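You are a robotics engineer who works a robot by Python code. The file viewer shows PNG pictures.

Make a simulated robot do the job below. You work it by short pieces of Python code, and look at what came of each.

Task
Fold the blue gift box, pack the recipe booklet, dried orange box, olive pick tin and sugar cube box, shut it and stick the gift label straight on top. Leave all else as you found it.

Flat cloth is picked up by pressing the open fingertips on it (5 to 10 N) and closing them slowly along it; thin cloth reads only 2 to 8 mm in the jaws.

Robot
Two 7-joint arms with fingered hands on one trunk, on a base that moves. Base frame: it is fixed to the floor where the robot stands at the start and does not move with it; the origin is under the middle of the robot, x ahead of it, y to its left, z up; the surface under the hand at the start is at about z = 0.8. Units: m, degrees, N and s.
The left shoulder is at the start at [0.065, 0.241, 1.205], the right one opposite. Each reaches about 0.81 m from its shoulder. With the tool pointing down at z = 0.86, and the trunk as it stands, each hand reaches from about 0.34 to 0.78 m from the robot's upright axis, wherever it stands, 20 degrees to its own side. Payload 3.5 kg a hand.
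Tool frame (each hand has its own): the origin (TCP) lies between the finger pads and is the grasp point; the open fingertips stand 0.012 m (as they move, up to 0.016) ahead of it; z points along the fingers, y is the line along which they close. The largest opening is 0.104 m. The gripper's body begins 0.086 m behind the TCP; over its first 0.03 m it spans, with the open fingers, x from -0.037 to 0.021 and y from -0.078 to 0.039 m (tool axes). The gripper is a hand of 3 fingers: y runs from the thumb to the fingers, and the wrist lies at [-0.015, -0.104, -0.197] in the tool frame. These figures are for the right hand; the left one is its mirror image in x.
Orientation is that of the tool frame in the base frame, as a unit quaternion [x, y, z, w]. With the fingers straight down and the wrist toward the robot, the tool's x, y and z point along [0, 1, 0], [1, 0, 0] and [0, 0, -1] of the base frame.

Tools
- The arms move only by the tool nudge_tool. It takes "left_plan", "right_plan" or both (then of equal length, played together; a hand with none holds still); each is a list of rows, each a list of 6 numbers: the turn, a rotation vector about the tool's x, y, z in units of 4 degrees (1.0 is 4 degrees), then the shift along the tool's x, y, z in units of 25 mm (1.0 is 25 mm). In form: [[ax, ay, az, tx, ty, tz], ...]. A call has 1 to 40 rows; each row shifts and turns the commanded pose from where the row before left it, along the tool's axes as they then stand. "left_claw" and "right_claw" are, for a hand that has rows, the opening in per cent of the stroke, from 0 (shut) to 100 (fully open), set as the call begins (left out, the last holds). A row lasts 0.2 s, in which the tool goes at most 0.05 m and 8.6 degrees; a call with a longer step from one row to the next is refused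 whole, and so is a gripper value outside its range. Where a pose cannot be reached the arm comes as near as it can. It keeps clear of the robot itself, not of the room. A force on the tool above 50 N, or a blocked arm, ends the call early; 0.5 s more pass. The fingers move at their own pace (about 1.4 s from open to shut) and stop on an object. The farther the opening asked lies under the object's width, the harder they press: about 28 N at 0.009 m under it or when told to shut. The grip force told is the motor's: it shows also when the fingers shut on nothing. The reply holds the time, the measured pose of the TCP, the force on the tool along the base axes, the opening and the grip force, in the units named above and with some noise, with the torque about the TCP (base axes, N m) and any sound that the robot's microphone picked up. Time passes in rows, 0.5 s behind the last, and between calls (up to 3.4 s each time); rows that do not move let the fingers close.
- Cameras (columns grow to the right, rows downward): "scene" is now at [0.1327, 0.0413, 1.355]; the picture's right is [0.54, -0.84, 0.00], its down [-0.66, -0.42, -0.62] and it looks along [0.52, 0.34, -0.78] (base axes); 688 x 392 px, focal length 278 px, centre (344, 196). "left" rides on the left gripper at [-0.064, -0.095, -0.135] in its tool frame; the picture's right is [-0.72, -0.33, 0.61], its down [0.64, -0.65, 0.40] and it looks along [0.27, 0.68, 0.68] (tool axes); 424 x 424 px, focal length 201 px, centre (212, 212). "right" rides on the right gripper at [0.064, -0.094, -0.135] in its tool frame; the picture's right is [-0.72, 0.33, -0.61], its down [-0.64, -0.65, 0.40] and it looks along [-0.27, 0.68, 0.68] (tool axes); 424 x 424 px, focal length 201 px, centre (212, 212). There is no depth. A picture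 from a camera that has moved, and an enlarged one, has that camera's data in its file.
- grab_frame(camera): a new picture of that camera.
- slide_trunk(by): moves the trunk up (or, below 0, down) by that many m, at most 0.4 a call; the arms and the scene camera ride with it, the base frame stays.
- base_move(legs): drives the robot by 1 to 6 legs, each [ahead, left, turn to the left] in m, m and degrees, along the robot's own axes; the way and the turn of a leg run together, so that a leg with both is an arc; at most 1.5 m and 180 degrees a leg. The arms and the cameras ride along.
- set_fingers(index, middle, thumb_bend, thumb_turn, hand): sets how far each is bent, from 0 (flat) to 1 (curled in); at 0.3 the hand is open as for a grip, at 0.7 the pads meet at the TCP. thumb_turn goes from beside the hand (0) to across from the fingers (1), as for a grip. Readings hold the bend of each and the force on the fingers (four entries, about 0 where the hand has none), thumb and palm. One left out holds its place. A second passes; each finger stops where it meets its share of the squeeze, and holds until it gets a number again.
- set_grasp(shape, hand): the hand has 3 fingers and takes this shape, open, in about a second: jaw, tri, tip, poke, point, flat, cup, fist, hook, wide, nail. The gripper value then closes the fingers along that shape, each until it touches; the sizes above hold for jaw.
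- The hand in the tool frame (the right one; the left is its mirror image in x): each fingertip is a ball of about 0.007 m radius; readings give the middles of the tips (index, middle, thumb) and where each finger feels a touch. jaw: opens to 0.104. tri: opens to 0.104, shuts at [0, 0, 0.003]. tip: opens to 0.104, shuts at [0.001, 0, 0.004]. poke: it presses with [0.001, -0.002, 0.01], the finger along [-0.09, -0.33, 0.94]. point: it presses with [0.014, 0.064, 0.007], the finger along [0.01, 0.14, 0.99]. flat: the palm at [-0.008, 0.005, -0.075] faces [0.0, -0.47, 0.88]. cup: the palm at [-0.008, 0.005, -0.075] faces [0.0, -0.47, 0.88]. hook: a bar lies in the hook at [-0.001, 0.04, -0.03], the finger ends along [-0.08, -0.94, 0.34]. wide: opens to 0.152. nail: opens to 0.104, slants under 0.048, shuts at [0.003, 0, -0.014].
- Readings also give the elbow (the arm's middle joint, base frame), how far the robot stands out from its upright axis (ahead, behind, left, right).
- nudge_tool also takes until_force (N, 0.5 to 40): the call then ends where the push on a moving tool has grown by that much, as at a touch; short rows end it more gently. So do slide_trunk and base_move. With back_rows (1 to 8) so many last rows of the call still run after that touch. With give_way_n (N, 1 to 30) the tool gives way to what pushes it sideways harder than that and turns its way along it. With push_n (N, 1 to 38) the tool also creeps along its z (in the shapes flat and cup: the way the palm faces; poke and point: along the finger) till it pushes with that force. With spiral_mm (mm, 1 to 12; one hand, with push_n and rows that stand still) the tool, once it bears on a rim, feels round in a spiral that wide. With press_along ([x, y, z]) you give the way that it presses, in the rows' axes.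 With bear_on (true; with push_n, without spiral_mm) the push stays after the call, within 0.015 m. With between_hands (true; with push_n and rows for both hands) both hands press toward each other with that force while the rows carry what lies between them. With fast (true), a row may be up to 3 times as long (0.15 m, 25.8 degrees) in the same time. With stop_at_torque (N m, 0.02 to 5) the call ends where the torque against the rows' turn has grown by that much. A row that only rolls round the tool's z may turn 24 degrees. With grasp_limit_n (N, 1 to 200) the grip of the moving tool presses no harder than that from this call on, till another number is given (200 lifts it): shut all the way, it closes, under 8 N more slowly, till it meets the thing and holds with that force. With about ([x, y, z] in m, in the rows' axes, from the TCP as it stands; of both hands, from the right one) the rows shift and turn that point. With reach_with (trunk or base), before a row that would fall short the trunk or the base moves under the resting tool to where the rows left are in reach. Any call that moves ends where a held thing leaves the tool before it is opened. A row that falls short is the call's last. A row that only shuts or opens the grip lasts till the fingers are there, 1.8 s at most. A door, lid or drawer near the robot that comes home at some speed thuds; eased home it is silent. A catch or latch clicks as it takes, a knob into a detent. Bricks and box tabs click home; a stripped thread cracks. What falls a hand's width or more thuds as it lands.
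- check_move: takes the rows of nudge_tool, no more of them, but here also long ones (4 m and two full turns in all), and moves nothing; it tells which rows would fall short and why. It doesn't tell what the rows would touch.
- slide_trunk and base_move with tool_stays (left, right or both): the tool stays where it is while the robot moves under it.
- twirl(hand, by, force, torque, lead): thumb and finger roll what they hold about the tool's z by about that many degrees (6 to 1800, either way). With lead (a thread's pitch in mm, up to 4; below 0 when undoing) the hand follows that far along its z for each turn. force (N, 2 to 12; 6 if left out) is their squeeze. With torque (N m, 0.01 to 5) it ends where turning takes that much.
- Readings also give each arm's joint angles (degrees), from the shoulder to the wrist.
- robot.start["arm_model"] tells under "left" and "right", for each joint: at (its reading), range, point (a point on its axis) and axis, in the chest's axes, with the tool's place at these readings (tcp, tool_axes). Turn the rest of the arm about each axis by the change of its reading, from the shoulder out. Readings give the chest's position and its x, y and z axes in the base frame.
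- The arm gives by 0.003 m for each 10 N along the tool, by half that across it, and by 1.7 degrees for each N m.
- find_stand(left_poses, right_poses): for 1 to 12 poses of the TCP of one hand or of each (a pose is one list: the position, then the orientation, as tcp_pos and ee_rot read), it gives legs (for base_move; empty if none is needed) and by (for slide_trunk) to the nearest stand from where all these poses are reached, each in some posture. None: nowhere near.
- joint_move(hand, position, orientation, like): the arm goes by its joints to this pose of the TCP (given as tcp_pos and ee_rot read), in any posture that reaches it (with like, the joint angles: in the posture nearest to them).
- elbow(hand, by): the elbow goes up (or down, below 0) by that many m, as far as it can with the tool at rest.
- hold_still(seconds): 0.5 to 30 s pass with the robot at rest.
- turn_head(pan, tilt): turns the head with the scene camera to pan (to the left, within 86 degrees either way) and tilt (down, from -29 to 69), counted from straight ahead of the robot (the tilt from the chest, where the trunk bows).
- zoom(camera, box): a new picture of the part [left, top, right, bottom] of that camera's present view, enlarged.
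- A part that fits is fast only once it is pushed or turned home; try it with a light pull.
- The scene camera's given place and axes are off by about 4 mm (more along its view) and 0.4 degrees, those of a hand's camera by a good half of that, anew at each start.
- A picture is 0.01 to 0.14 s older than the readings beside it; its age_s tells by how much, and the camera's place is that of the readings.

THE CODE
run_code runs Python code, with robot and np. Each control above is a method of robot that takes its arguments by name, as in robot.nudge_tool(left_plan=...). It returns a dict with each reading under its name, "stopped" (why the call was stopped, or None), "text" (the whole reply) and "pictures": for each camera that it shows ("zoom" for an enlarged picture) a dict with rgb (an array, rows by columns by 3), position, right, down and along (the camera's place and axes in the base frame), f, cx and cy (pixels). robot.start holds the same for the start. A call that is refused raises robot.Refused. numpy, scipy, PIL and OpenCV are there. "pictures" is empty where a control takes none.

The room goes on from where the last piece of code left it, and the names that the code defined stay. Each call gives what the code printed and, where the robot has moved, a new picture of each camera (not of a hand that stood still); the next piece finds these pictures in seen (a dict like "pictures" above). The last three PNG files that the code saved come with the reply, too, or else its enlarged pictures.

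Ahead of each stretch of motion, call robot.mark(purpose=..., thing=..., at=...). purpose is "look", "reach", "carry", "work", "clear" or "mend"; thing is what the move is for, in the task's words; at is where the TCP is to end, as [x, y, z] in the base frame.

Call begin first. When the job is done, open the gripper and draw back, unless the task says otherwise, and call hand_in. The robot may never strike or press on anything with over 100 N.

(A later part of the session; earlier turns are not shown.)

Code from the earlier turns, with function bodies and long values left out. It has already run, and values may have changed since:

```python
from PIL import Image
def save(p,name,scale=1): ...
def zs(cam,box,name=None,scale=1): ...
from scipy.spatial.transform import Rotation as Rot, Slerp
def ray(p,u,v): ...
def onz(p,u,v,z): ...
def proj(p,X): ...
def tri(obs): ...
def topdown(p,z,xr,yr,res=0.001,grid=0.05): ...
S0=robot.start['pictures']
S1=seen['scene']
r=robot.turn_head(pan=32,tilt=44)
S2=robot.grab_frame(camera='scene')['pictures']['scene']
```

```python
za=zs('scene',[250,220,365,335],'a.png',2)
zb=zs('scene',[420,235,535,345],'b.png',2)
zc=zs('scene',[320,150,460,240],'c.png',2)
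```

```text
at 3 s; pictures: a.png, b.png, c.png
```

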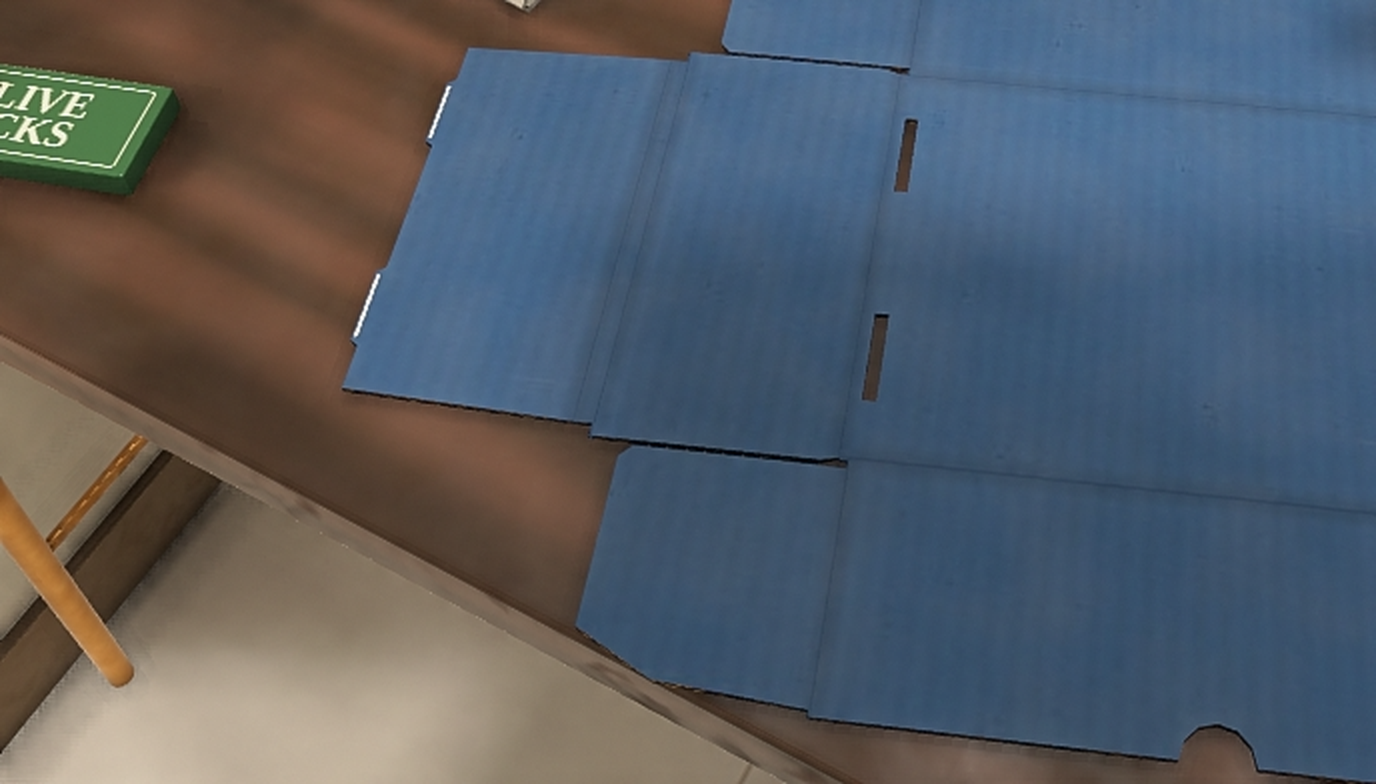

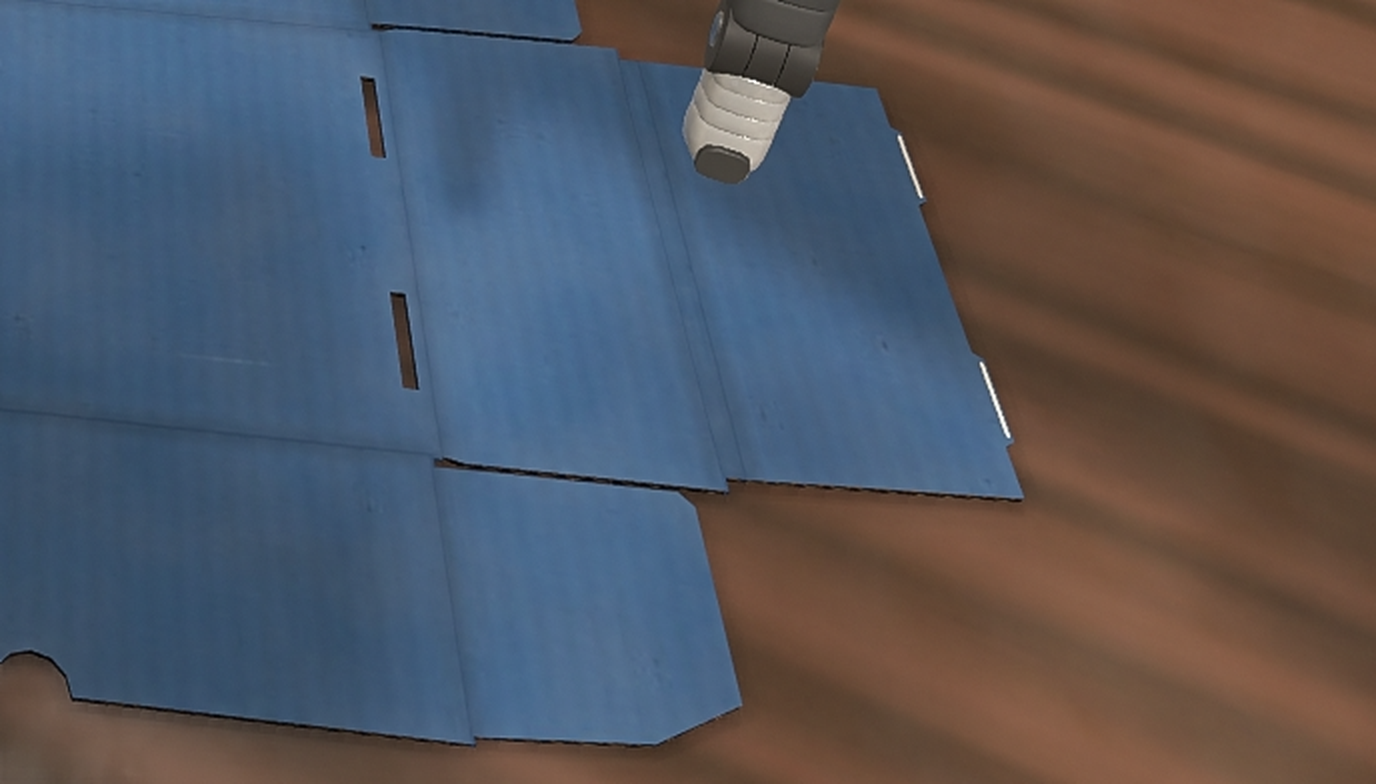

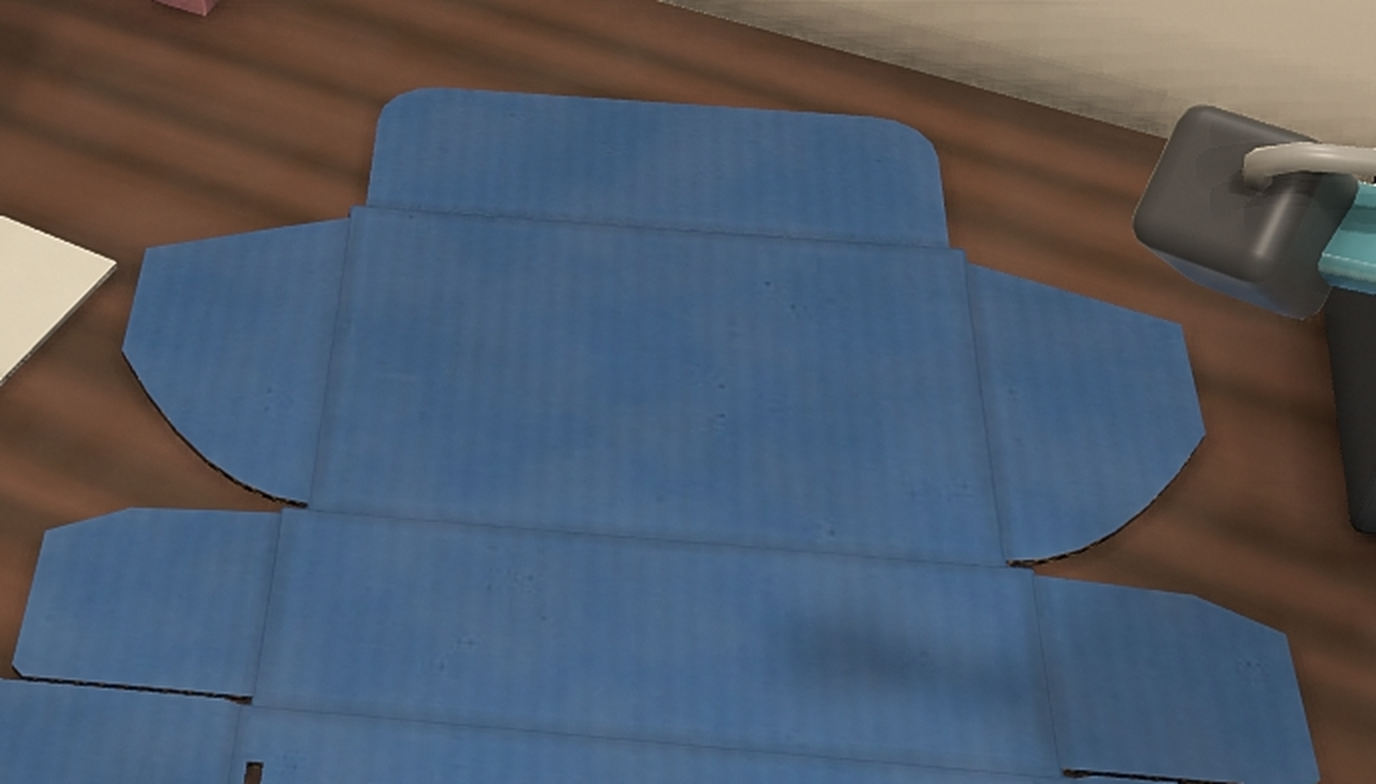

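```python
la=zs('left',[235,180,345,290],'a.png',2)
ra=zs('right',[100,200,220,370],'b.png',2)
lb=zs('left',[195,50,335,200],'c.png',2)
```

```text
at 3 s; pictures: a.png, b.png, c.png
```

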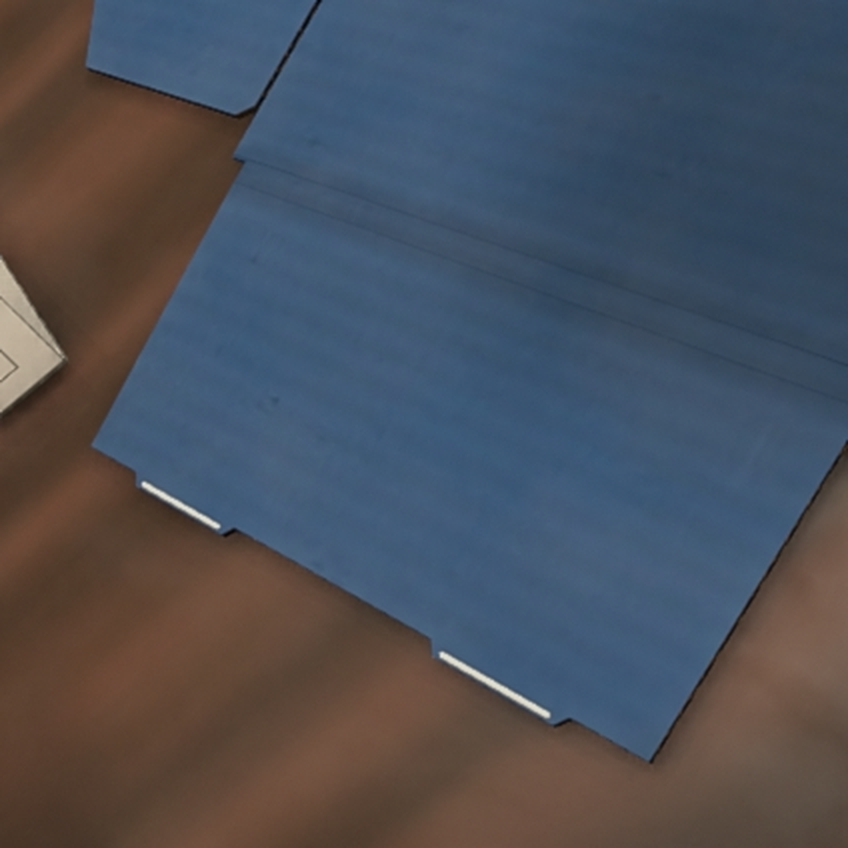

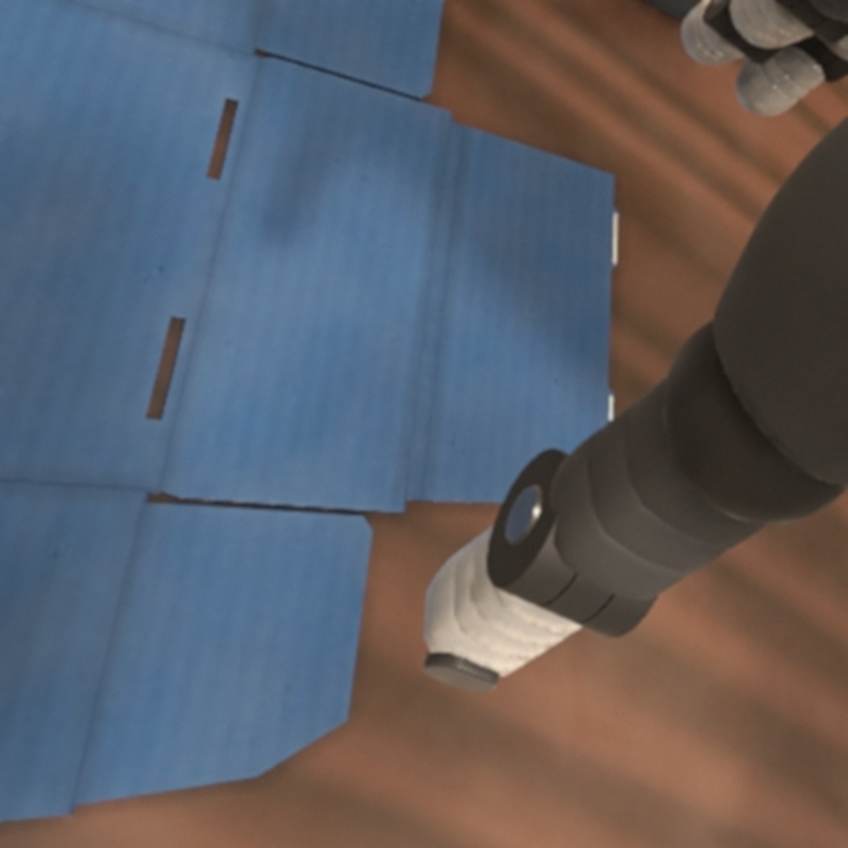

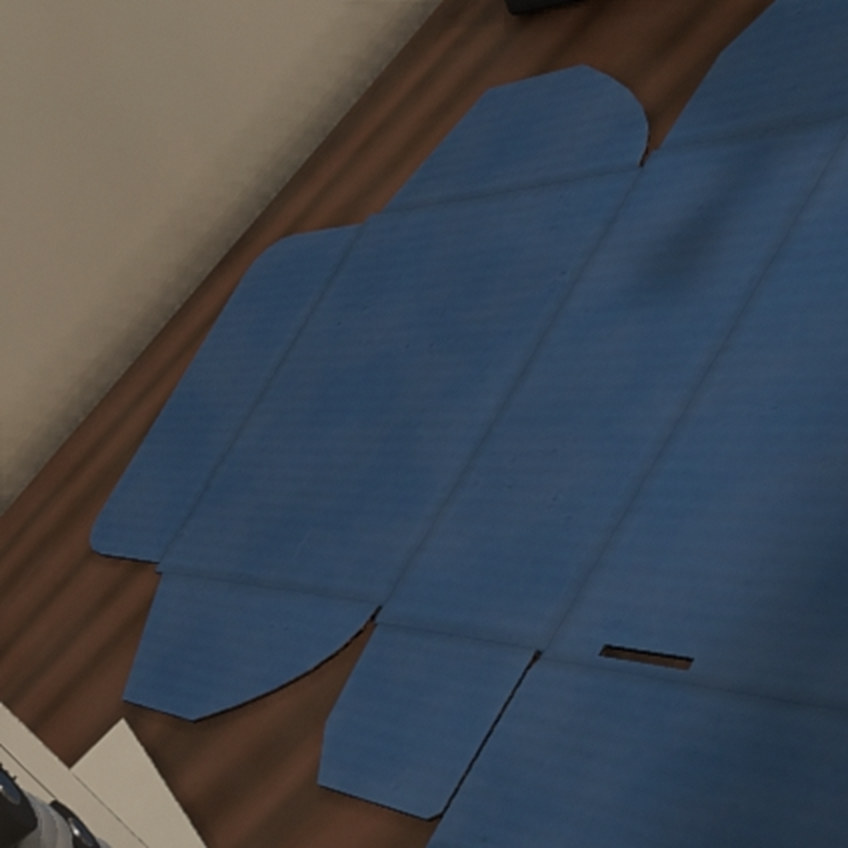

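```python
def T2(name,*obs):
    X,e=tri([(p,u/2,v/2) for p,u,v in obs]); print(name,np.round(X,4),e); return X
P={}
P['Lin_back']=T2('L inner back corner',(za,468,48),(la,91,445))
P['Lin_front']=T2('L inner front corner',(za,343,387),(la,651,762))
P['Lout_back']=T2('L outer back corner',(za,690,53),(la,233,157))
P['earBL']=T2('ear BL corner',(za,722,42),(la,236,114))
P['earBL2']=T2('ear BL corner2',(zc,45,531),(la,86,68),(lb,318,785))
P['slotBL_b']=T2('slot BL back',(za,911,120),(lb,603,651))
P['slotBL_f']=T2('slot BL front',(za,901,191),(lb,691,663))
P['dustL1']=T2('dust L tip1',(zc,122,349),(lb,194,718))
P['dustL2']=T2('dust L tip2',(zc,146,248),(lb,123,698))
P['lidFL']=T2('lid far-left',(zc,352,206),(lb,155,571))
P['dustR1']=T2('dust R tip1',(zc,1205,435),(lb,582,65))
P['dustR2']=T2('dust R tip2',(zc,1181,324),(lb,487,89))
P['slotBR_b']=T2('slot BR back',(zb,367,77),(ra,231,99))
P['slotBR_f']=T2('slot BR front',(zb,378,157),(ra,214,179))
P['slotFR_b']=T2('slot FR back',(zb,398,292),(ra,178,318))
P['slotFR_f']=T2('slot FR front',(zb,411,389),(ra,154,418))
P['Rin_back']=T2('R inner back',(zb,877,88),(ra,613,175))
P['Rout_back']=T2('R outer back',(zb,617,48),(ra,452,110))
P['Rout_front']=T2('R outer front',(zb,728,490),(ra,405,512))
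P['earFR1']=T2('ear FR 1',(zb,742,705),(ra,348,719))
P['earFR2']=T2('ear FR 2',(zb,658,743),(ra,258,776))
P['fwR']=T2('front wall R top',(zb,475,743),(ra,73,813))
P['baseFR']=T2('base FR',(zb,440,459),(ra,160,492))
P['board']=T2('board corner',(za,528,11),(la,66,360))
P['board2']=T2('board base corner',(zc,116,263),(lb,123,718))
```

```text
L inner back corner [0.4291 0.4316 0.8145] [array([-0.9,  3.3]), array([-4.2, -3.4])]
L inner front corner [0.303  0.3719 0.8143] [array([-1.7,  1.9]), array([-2.8, -4.1])]
L outer back corner [0.4734 0.3619 0.81  ] [array([-0.8,  3.7]), array([-4.8, -3.3])]
ear BL corner [0.4836 0.3545 0.8103] [array([-0.8,  4.1]), array([-5.2, -3.4])]
ear BL corner2 [0.5317 0.3776 0.8084] [array([-0.6,  7.2]), array([-3.4, -1.9]), array([-2.7, -1.5])]
slot BL back [0.4914 0.2749 0.8089] [array([-0.9,  4. ]), array([-3.9, -2.5])]
slot BL front [0.4633 0.2613 0.8094] [array([-1. ,  3.6]), array([-3.5, -2.4])]
dust L tip1 [0.6121 0.4032 0.8107] [array([0.3, 5.9]), array([-4.2, -1.9])]
dust L tip2 [0.6606 0.4263 0.8094] [array([0.7, 5.8]), array([-4.1, -1.6])]
lid far-left [0.7213 0.3781 0.8072] [array([0.7, 5.4]), array([-3.7, -1.4])]
dust R tip1 [0.7684 0.0834 0.8071] [array([0., 5.]), array([-3.3, -1.5])]
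dust R tip2 [0.8161 0.1059 0.8076] [array([0.2, 5.5]), array([-3.5, -1.6])]
slot BR back [0.5836 0.0739 0.8195] [array([-2.6, -1.1]), array([2.2, 1.5])]
slot BR front [0.5596 0.0605 0.8133] [array([-2.6, -1. ]), array([2.2, 1.2])]
slot FR back [0.5176 0.0397 0.8097] [array([-4. , -1.3]), array([3.6, 1.6])]
slot FR front [0.4913 0.026  0.8046] [array([-4.4, -1.3]), array([4. , 1.5])]
R inner back [ 0.6801 -0.0738  0.8034] [array([-6.2,  2.6]), array([ 4.5, -0.8])]
R outer back [0.6432 0.0066 0.8138] [array([-5. ,  0.2]), array([3.9, 0.7])]
R outer front [ 0.5098 -0.0623  0.8019] [array([-6.2,  0.1]), array([4.8, 0.3])]
ear FR 1 [ 0.4517 -0.0794  0.7987] [array([-6.9, -0.3]), array([5.5, 0.2])]
ear FR 2 [ 0.429  -0.0618  0.8003] [array([-7.3, -0.9]), array([6.2, 0.5])]
front wall R top [ 0.4041 -0.0208  0.7999] [array([-5.8, -1.5]), array([5.7, 1. ])]
base FR [0.4759 0.0111 0.8019] [array([-3.9, -1. ]), array([3.6, 1.1])]
board corner [0.4569 0.427  0.8104] [array([-0.7,  3.6]), array([-4.6, -3.3])]
board base corner [0.6491 0.4312 0.8092] [array([0.7, 5.3]), array([-3.8, -1.4])]
at 3 s; pictures: none, as the robot has not moved
```

```python
t1=zs('right',[145,285,215,355],'a.png',2)
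t2=zs('right',[200,170,275,245],'b.png',2)
t3=zs('scene',[150,140,270,250],'c.png',2)
```

```text
at 3 s; pictures: a.png, b.png, c.png
```

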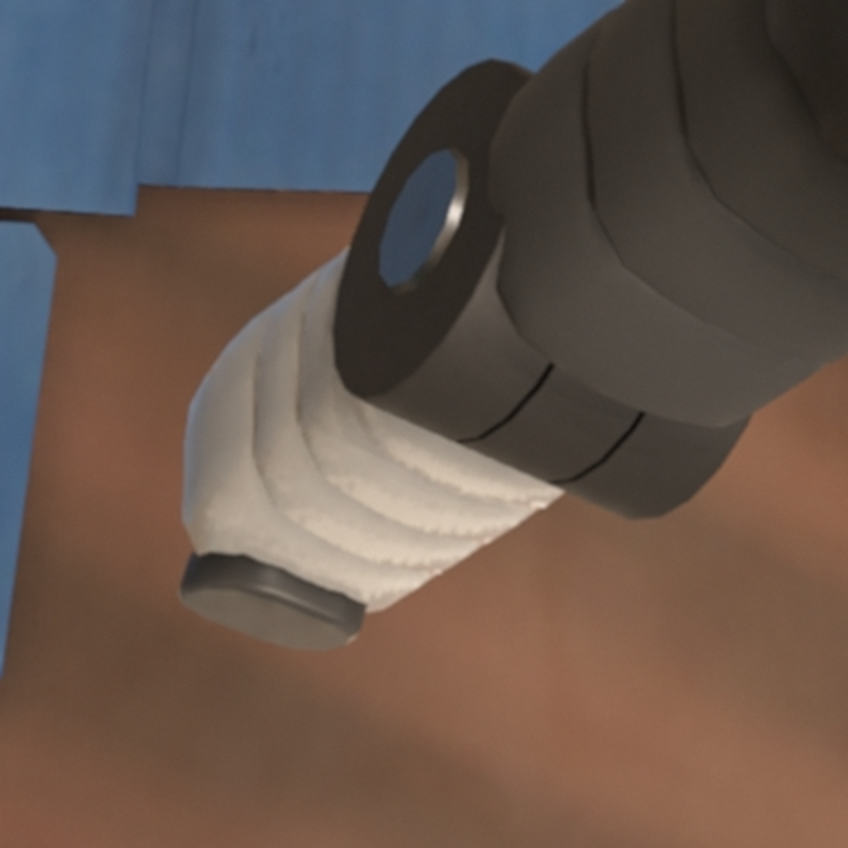

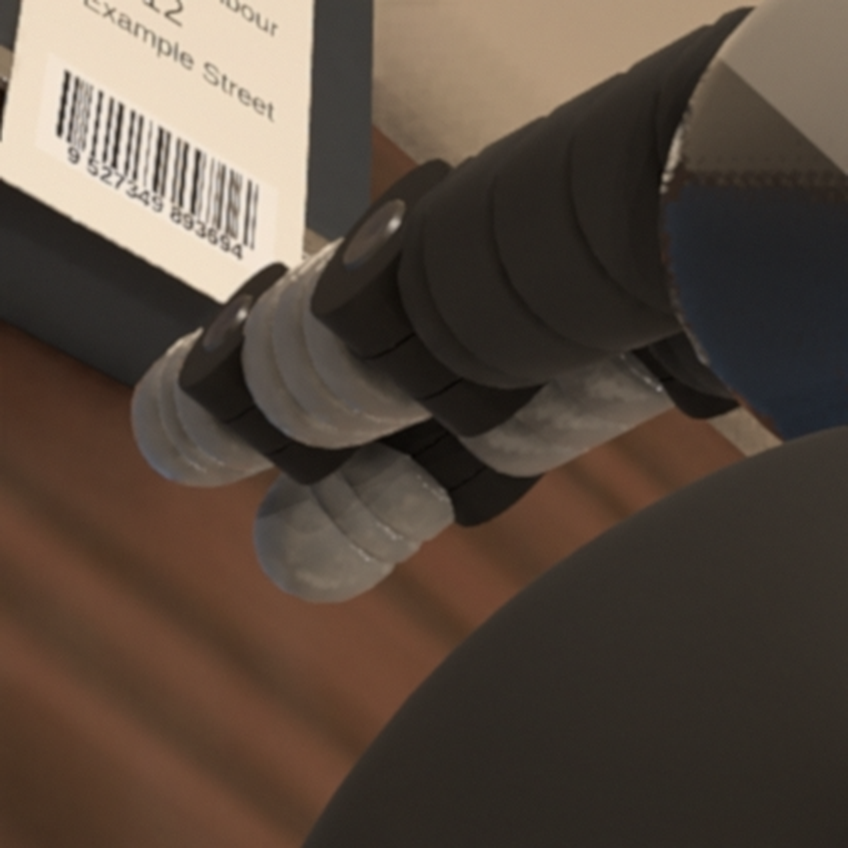

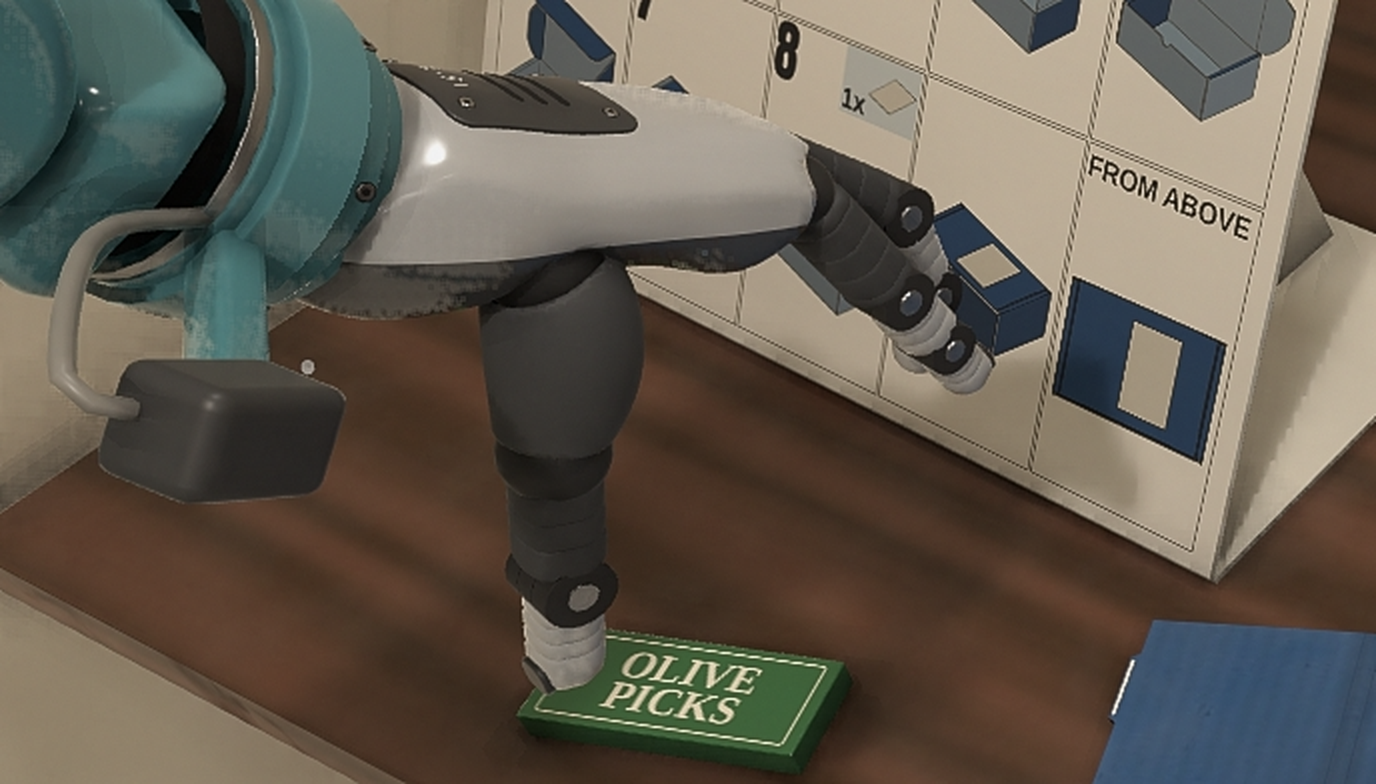

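```python
from scipy.optimize import least_squares
OBS={
'Lin_back':[(za,'s',468,48),(la,'l',91,445)],
'Lin_front':[(za,'s',343,387),(la,'l',651,762)],
'Lout_back':[(za,'s',690,53),(la,'l',233,157)],
'earBL':[(za,'s',722,42),(la,'l',236,114)],
'earBL2':[(zc,'s',45,531),(la,'l',86,68),(lb,'l',318,785)],
'slotBL_b':[(za,'s',911,120),(lb,'l',603,651)],
'slotBL_f':[(za,'s',901,191),(lb,'l',691,663)],
'dustL1':[(zc,'s',122,349),(lb,'l',194,718)],
'dustL2':[(zc,'s',146,248),(lb,'l',123,698)],
'lidFL':[(zc,'s',352,206),(lb,'l',155,571)],
'dustR1':[(zc,'s',1205,435),(lb,'l',582,65)],
'dustR2':[(zc,'s',1181,324),(lb,'l',487,89)],
'slotBR_b':[(zb,'s',367,77),(ra,'r',231,99)],
'slotBR_f':[(zb,'s',378,157),(ra,'r',214,179)],
'slotFR_b':[(zb,'s',398,292),(ra,'r',178,318)],
'slotFR_f':[(zb,'s',411,389),(ra,'r',154,418)],
'Rin_back':[(zb,'s',877,88),(ra,'r',613,175)],
'Rout_back':[(zb,'s',617,48),(ra,'r',452,110)],
'Rout_front':[(zb,'s',728,490),(ra,'r',405,512)],
'earFR1':[(zb,'s',742,705),(ra,'r',348,719)],
'earFR2':[(zb,'s',658,743),(ra,'r',258,776)],
'fwR':[(zb,'s',475,743),(ra,'r',73,813)],
'board':[(za,'s',528,11),(la,'l',66,360)],
'board2':[(zc,'s',116,263),(lb,'l',123,718)],
}
# more views for the right part (left camera) and the left part (right camera)
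lc=zs('left',[300,0,424,124],'a.png',2)
rb=zs('right',[0,40,190,230],'b.png',2)
ld=zs('left',[290,110,424,244],'c.png',2)
```

```text
at 3 s; pictures: a.png, b.png, c.png
```

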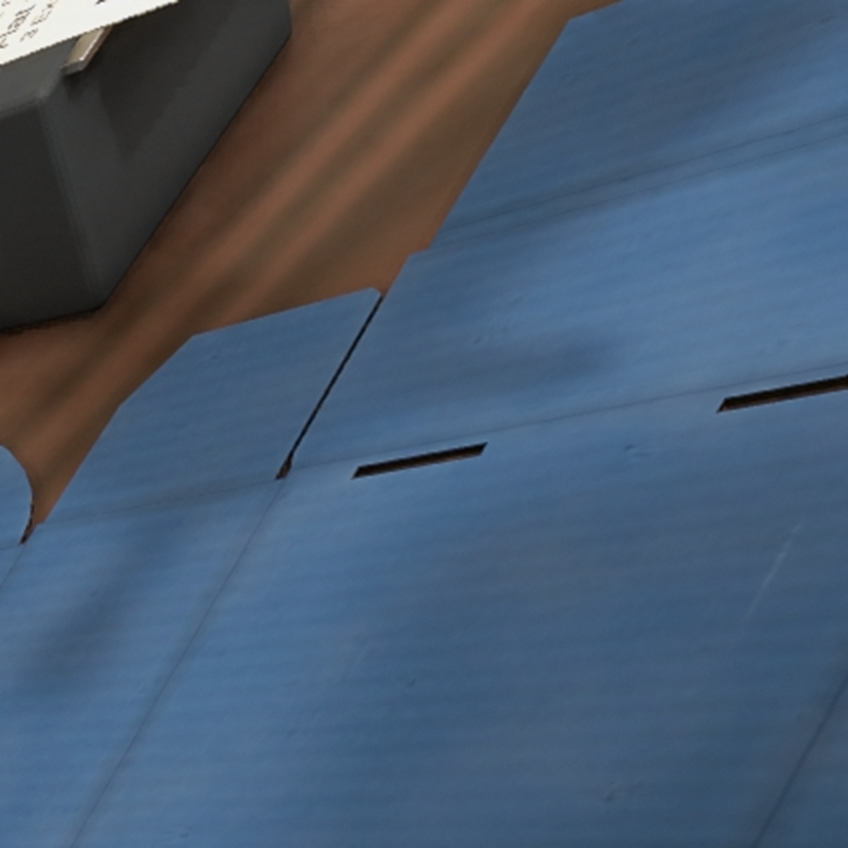

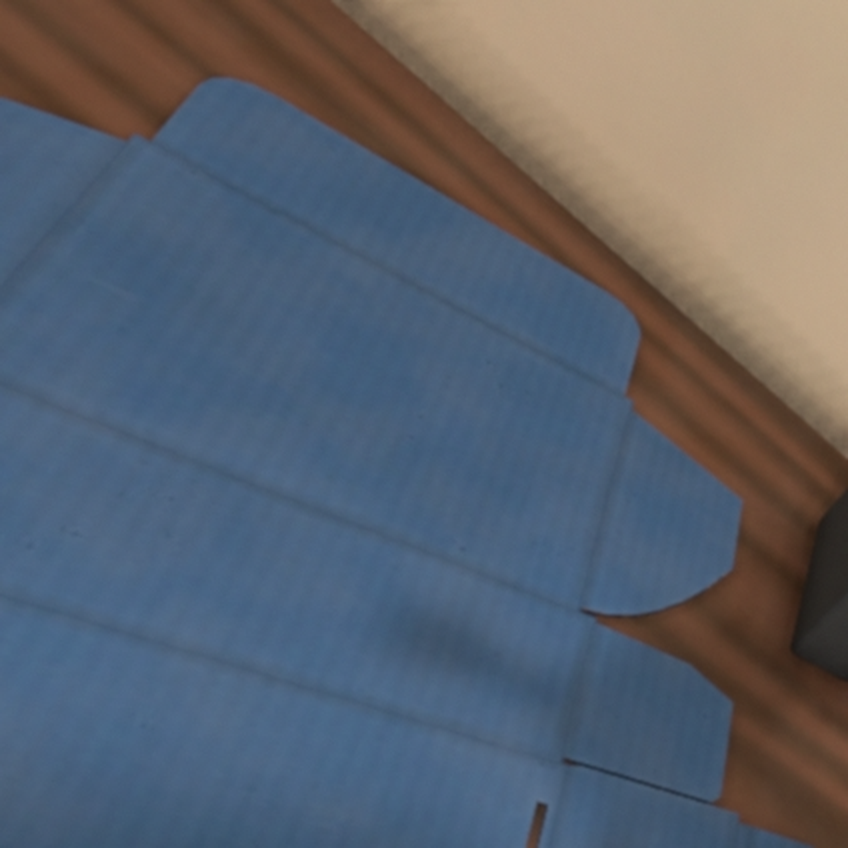

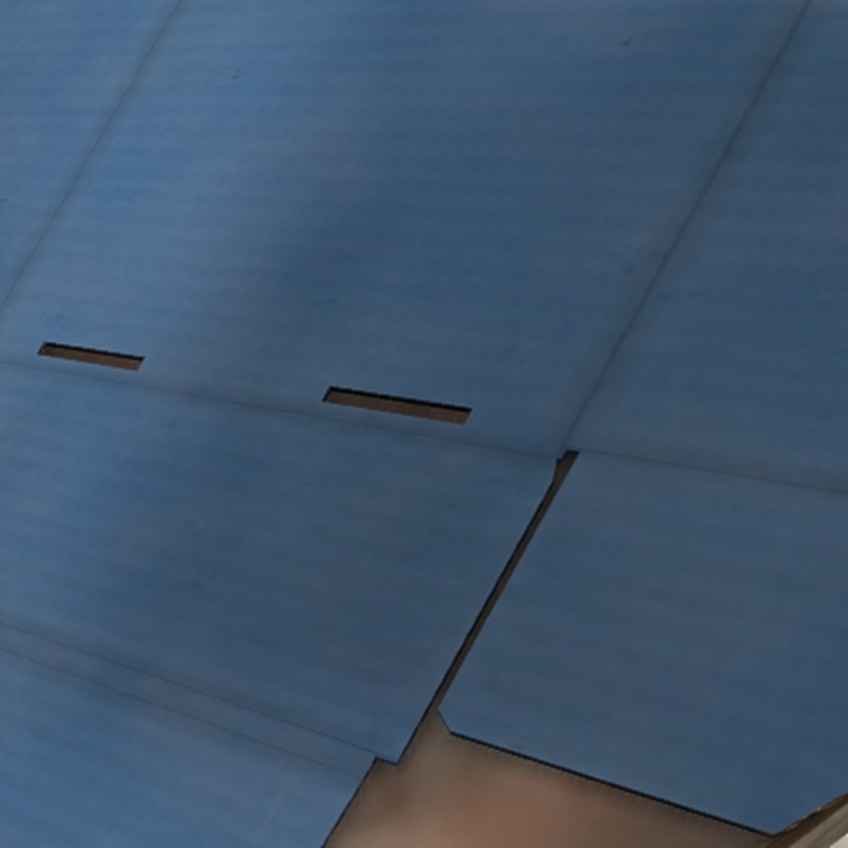

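```python
OBS['slotBR_b'].append((lc,'l',357,472)); OBS['slotBR_f'].append((lc,'l',484,448)); OBS['slotFR_b'].append((lc,'l',721,405))
OBS['Rin_back'].append((lc,'l',570,17)); OBS['Rout_back'].append((lc,'l',410,253))
OBS['earBR2']=[(zc,'s',1286,634),(lc,'l',191,335),(rb,'r',733,705)]
OBS['earBR3']=[(zc,'s',1195,596),(lc,'l',120,403),(rb,'r',692,663)]
OBS['lidFL'].append((rb,'r',133,134)); OBS['dustR1'].append((rb,'r',731,573)); OBS['dustR2'].append((rb,'r',742,498))
OBS['lidFR']=[(zc,'s',965,250),(rb,'r',631,398),(lb,'l',368,217)]
OBS['slotFL_b']=[(za,'s',882,314),(ld,'l',326,394)]
OBS['slotFL_f']=[(za,'s',869,401),(ld,'l',469,416)]
OBS['Lout_front']=[(za,'s',589,435),(ld,'l',397,764)]
OBS['earFL1']=[(za,'s',576,626),(ld,'l',773,833)]
OBS['earFL0']=[(za,'s',618,456),(ld,'l',450,732)]
def corr(p,c):
    Rm=np.array([p['right'],p['down'],p['along']],float).T
    q=dict(p); q['position']=np.array(p['position'])+Rm@c[:3]
    R2=Rm@Rot.from_rotvec(c[3:]).as_matrix()
    q['right'],q['down'],q['along']=R2[:,0],R2[:,1],R2[:,2]
    return q
names=list(OBS)
X0=np.array([tri([(p,u/2,v/2) for p,c,u,v in OBS[n]])[0] for n in names])
sig={'s':np.array([.003,.003,.005]+[np.radians(.3)]*3),'l':np.array([.002]*3+[np.radians(.2)]*3),'r':np.array([.002]*3+[np.radians(.2)]*3)}
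basepts=[n for n in names if n.startswith('slot')]
def res(x):
    C={'s':x[:6],'l':x[6:12],'r':x[12:18]}; zb_=x[18]; X=x[19:].reshape(-1,3); r=[]
    for k in C: r+=list(C[k]/sig[k])
    for i,n in enumerate(names):
        for p,c,u,v in OBS[n]:
            r+=list((proj(corr(p,C[c]),X[i])-[u/2,v/2])/0.7)
        if n in basepts: r.append((X[i,2]-zb_)/0.0002)
    return np.array(r)
sol=least_squares(res,np.r_[np.zeros(18),0.805,X0.ravel()],x_scale=0.001)
x=sol.x; CAL={'scene':x[:6],'left':x[6:12],'right':x[12:18]}
print('cost',sol.cost,len(sol.fun),'zb',x[18])
for k in CAL: print(k,np.round(CAL[k][:3]*1000,1),np.round(np.degrees(CAL[k][3:]),2))
P={n:x[19:].reshape(-1,3)[i] for i,n in enumerate(names)}
cen=np.mean([P[n] for n in basepts],0)
dv=sum(P[a]-P[b] for a,b in [('slotBL_b','slotBR_b'),('slotBL_f','slotBR_f'),('slotFL_b','slotFR_b'),('slotFL_f','slotFR_f')])
yaw=np.arctan2(dv[1],dv[0])-np.pi/2
print(cen,np.degrees(yaw))
Rb=Rot.from_euler('z',yaw).as_matrix()
for n in names: print(n,np.round(P[n],4),np.round(Rb.T@(P[n]-cen)*1000,1))
```

```text
cost 23.146316580570012 178 zb 0.8002655846680408
scene [-0.5  2.5  6.2] [-0.23  0.03  0.09]
left [-1.8  0.3  3.3] [-0.2  -0.13  0.08]
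right [ 2.7  2.1 -2.9] [ 0.04  0.06 -0.19]
[0.4929381  0.15072658 0.80026558] 25.351074932681602
Lin_back [0.4355 0.4378 0.8014] [ 71.  284.    1.1]
Lin_front [0.3067 0.3768 0.8003] [-7.15e+01  2.84e+02  1.00e-01]
Lout_back [0.4786 0.3656 0.7997] [ 79.  200.3  -0.5]
earBL [0.4886 0.358  0.8003] [ 84.8 189.2   0. ]
earBL2 [0.5376 0.3817 0.7998] [139.2 189.6  -0.5]
slotBL_b [0.4955 0.2773 0.8003] [ 56.4 113.3  -0. ]
slotBL_f [0.4675 0.2635 0.8003] [ 25.3 112.8   0. ]
dustL1 [0.6169 0.4069 0.8024] [221.7 178.4   2.1]
dustL2 [0.6651 0.4299 0.8016] [275.1 178.5   1.3]
lidFL [0.7256 0.3812 0.7994] [308.9 108.6  -0.9]
dustR1 [0.7722 0.0847 0.7989] [ 224.1 -179.3   -1.4]
dustR2 [0.8203 0.1077 0.7999] [ 277.4 -179.    -0.4]
slotBR_b [0.5924 0.073  0.8003] [  56.6 -112.8    0. ]
slotBR_f [0.564  0.0592 0.8002] [  25.  -113.2   -0. ]
slotFR_b [0.5189 0.038  0.8003] [ -24.9 -113.    -0. ]
slotFR_f [0.4901 0.0242 0.8002] [ -56.7 -113.1   -0. ]
Rin_back [ 0.6789 -0.0755  0.8007] [  71.2 -284.1    0.4]
Rout_back [0.6503 0.0037 0.7999] [  79.3 -200.3   -0.3]
Rout_front [ 0.5073 -0.0637  0.8009] [ -78.8 -199.9    0.6]
earFR1 [ 0.4486 -0.0801  0.8   ] [-138.9 -189.6   -0.3]
earFR2 [ 0.426  -0.0628  0.8014] [-151.9 -164.3    1.1]
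fwR [ 0.4013 -0.0221  0.8003] [-156.8 -116.9    0. ]
board [0.4632 0.4326 0.7983] [ 93.8 267.5  -2. ]
board2 [0.6536 0.4348 0.8011] [266.8 188.    0.9]
earBR2 [0.7002 0.0389 0.7999] [ 139.4 -189.8   -0.4]
earBR3 [0.7008 0.0667 0.8005] [ 151.9 -164.9    0.2]
lidFR [0.8199 0.1851 0.7987] [ 310.2 -108.9   -1.6]
slotFL_b [0.4221 0.2423 0.8003] [-24.8 113.1  -0. ]
slotFL_f [0.3931 0.2284 0.8003] [-56.9 112.9   0. ]
Lout_front [0.3361 0.2982 0.7996] [-78.6 200.4  -0.7]
earFL1 [0.2866 0.2623 0.7998] [-138.7  189.2   -0.5]
earFL0 [0.3354 0.2858 0.7996] [-84.6 189.5  -0.6]
at 3 s; pictures: none, as the robot has not moved
```

```python
AM=robot.start['arm_model']
def fk(hand,q,ch):
    m=AM[hand]; Rr=np.eye(3); t=np.zeros(3); pts=[]
    for i in range(7):
        a=np.array(m['axis'][i]); a=a/np.linalg.norm(a); p=np.array(m['point'][i])
        pts.append(Rr@p+t)
        Ri=Rot.from_rotvec(a*np.radians(q[i]-m['at'][i])).as_matrix()
        t=Rr@(p-Ri@p)+t; Rr=Rr@Ri
    pos=Rr@np.array(m['tcp'])+t; Rt=Rr@np.array(m['tool_axes']).T
    cp,cR=ch
    return cp+cR@pos,cR@Rt,[cp+cR@p for p in pts]
def chest(r): return np.array(r['chest position']),np.array(r['chest axes']).T
ST=robot.start
print(fk('right',ST['right_joint angles'],chest(ST))[:2])
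def ik(hand,pos,Rm,ch,q0,w=0.002):
    rg=np.array(AM[hand]['range']); q0=np.clip(np.array(q0,float),rg[:,0]+.1,rg[:,1]-.1)
    mid=rg.mean(1); half=(rg[:,1]-rg[:,0])/2
    def f(q):
        p,Rt,_=fk(hand,q,ch)
        return np.r_[(p-pos)*100,Rot.from_matrix(Rt.T@Rm).as_rotvec()*20,w*(q-q0)*0.3,0.3*((q-mid)/half)**4]
    s=least_squares(f,q0,bounds=(rg[:,0],rg[:,1]),max_nfev=60)
    p,Rt,pts=fk(hand,s.x,ch)
    return s.x,np.linalg.norm(p-pos),np.degrees(Rot.from_matrix(Rt.T@Rm).magnitude()),pts
BOX={'c':np.array([0.4929,0.1507,0.800]),'yaw':25.35}
def BR(): return Rot.from_euler('z',BOX['yaw'],degrees=True).as_matrix()
def B(u,v,z=0): return BOX['c']+BR()@np.array([u,v,z])
def toB(p): return BR().T@(np.asarray(p)-BOX['c'])
R0=np.array([[0,1,0],[1,0,0],[0,0,-1.]]).T
def ori(yaw=0,tilt=0,roll=0,box=True):
    # yaw: heading of thumb->fingers line (box frame); tilt>0: fingers point forward; roll about that heading
    return (Rot.from_euler('z',yaw+(BOX['yaw'] if box else 0),degrees=True)*Rot.from_euler('x',roll,degrees=True)*Rot.from_euler('y',-tilt,degrees=True)).as_matrix()@R0
def cz(cam,box,name=None,scale=2): return corr(zs(cam,box,name,scale),CAL[cam])
def cf(cam): return corr(robot.grab_frame(camera=cam)['pictures'][cam],CAL[cam])
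S2c=corr(S2,CAL['scene']); S1c=corr(S1,CAL['scene'])
Image.fromarray(topdown(S1c,0.798,(0.15,1.0),(-0.8,0.4),0.001)).save('a.png')
Image.fromarray(topdown(corr(S0['right'],CAL['right']),0.798,(0.15,1.0),(-0.8,0.6),0.001)).save('b.png')
for nm,(u,v) in {'board top right':(308,103),'board top left':(188,68),'board bottom right':(283,220)}.items():
    o,d=ray(S2c,u,v); print(nm,o,d, o+d*(0.4326-o[1])/d[1])
```

```text
(array([ 4.99095269e-01, -7.16535118e-04,  1.02386357e+00]), array([[-3.04422862e-04,  1.00000102e+00,  9.01297741e-04],
       [ 9.99999693e-01,  2.16902142e-04, -8.22071741e-04],
       [-7.35652710e-04,  9.01119749e-04, -1.00000068e+00]]))
board top right [0.14085938 0.04567631 1.35904846] [ 0.69508621  0.57495216 -0.43160767] [0.6086293  0.4326     1.06859084]
board top left [0.14085938 0.04567631 1.35904846] [ 0.47369456  0.82886305 -0.2976567 ] [0.36198596 0.4326     1.22009857]
board bottom right [0.14085938 0.04567631 1.35904846] [ 0.4288816   0.51828637 -0.73989175] [0.46103846 0.4326     0.80668655]
at 3 s; pictures: a.png, b.png
```

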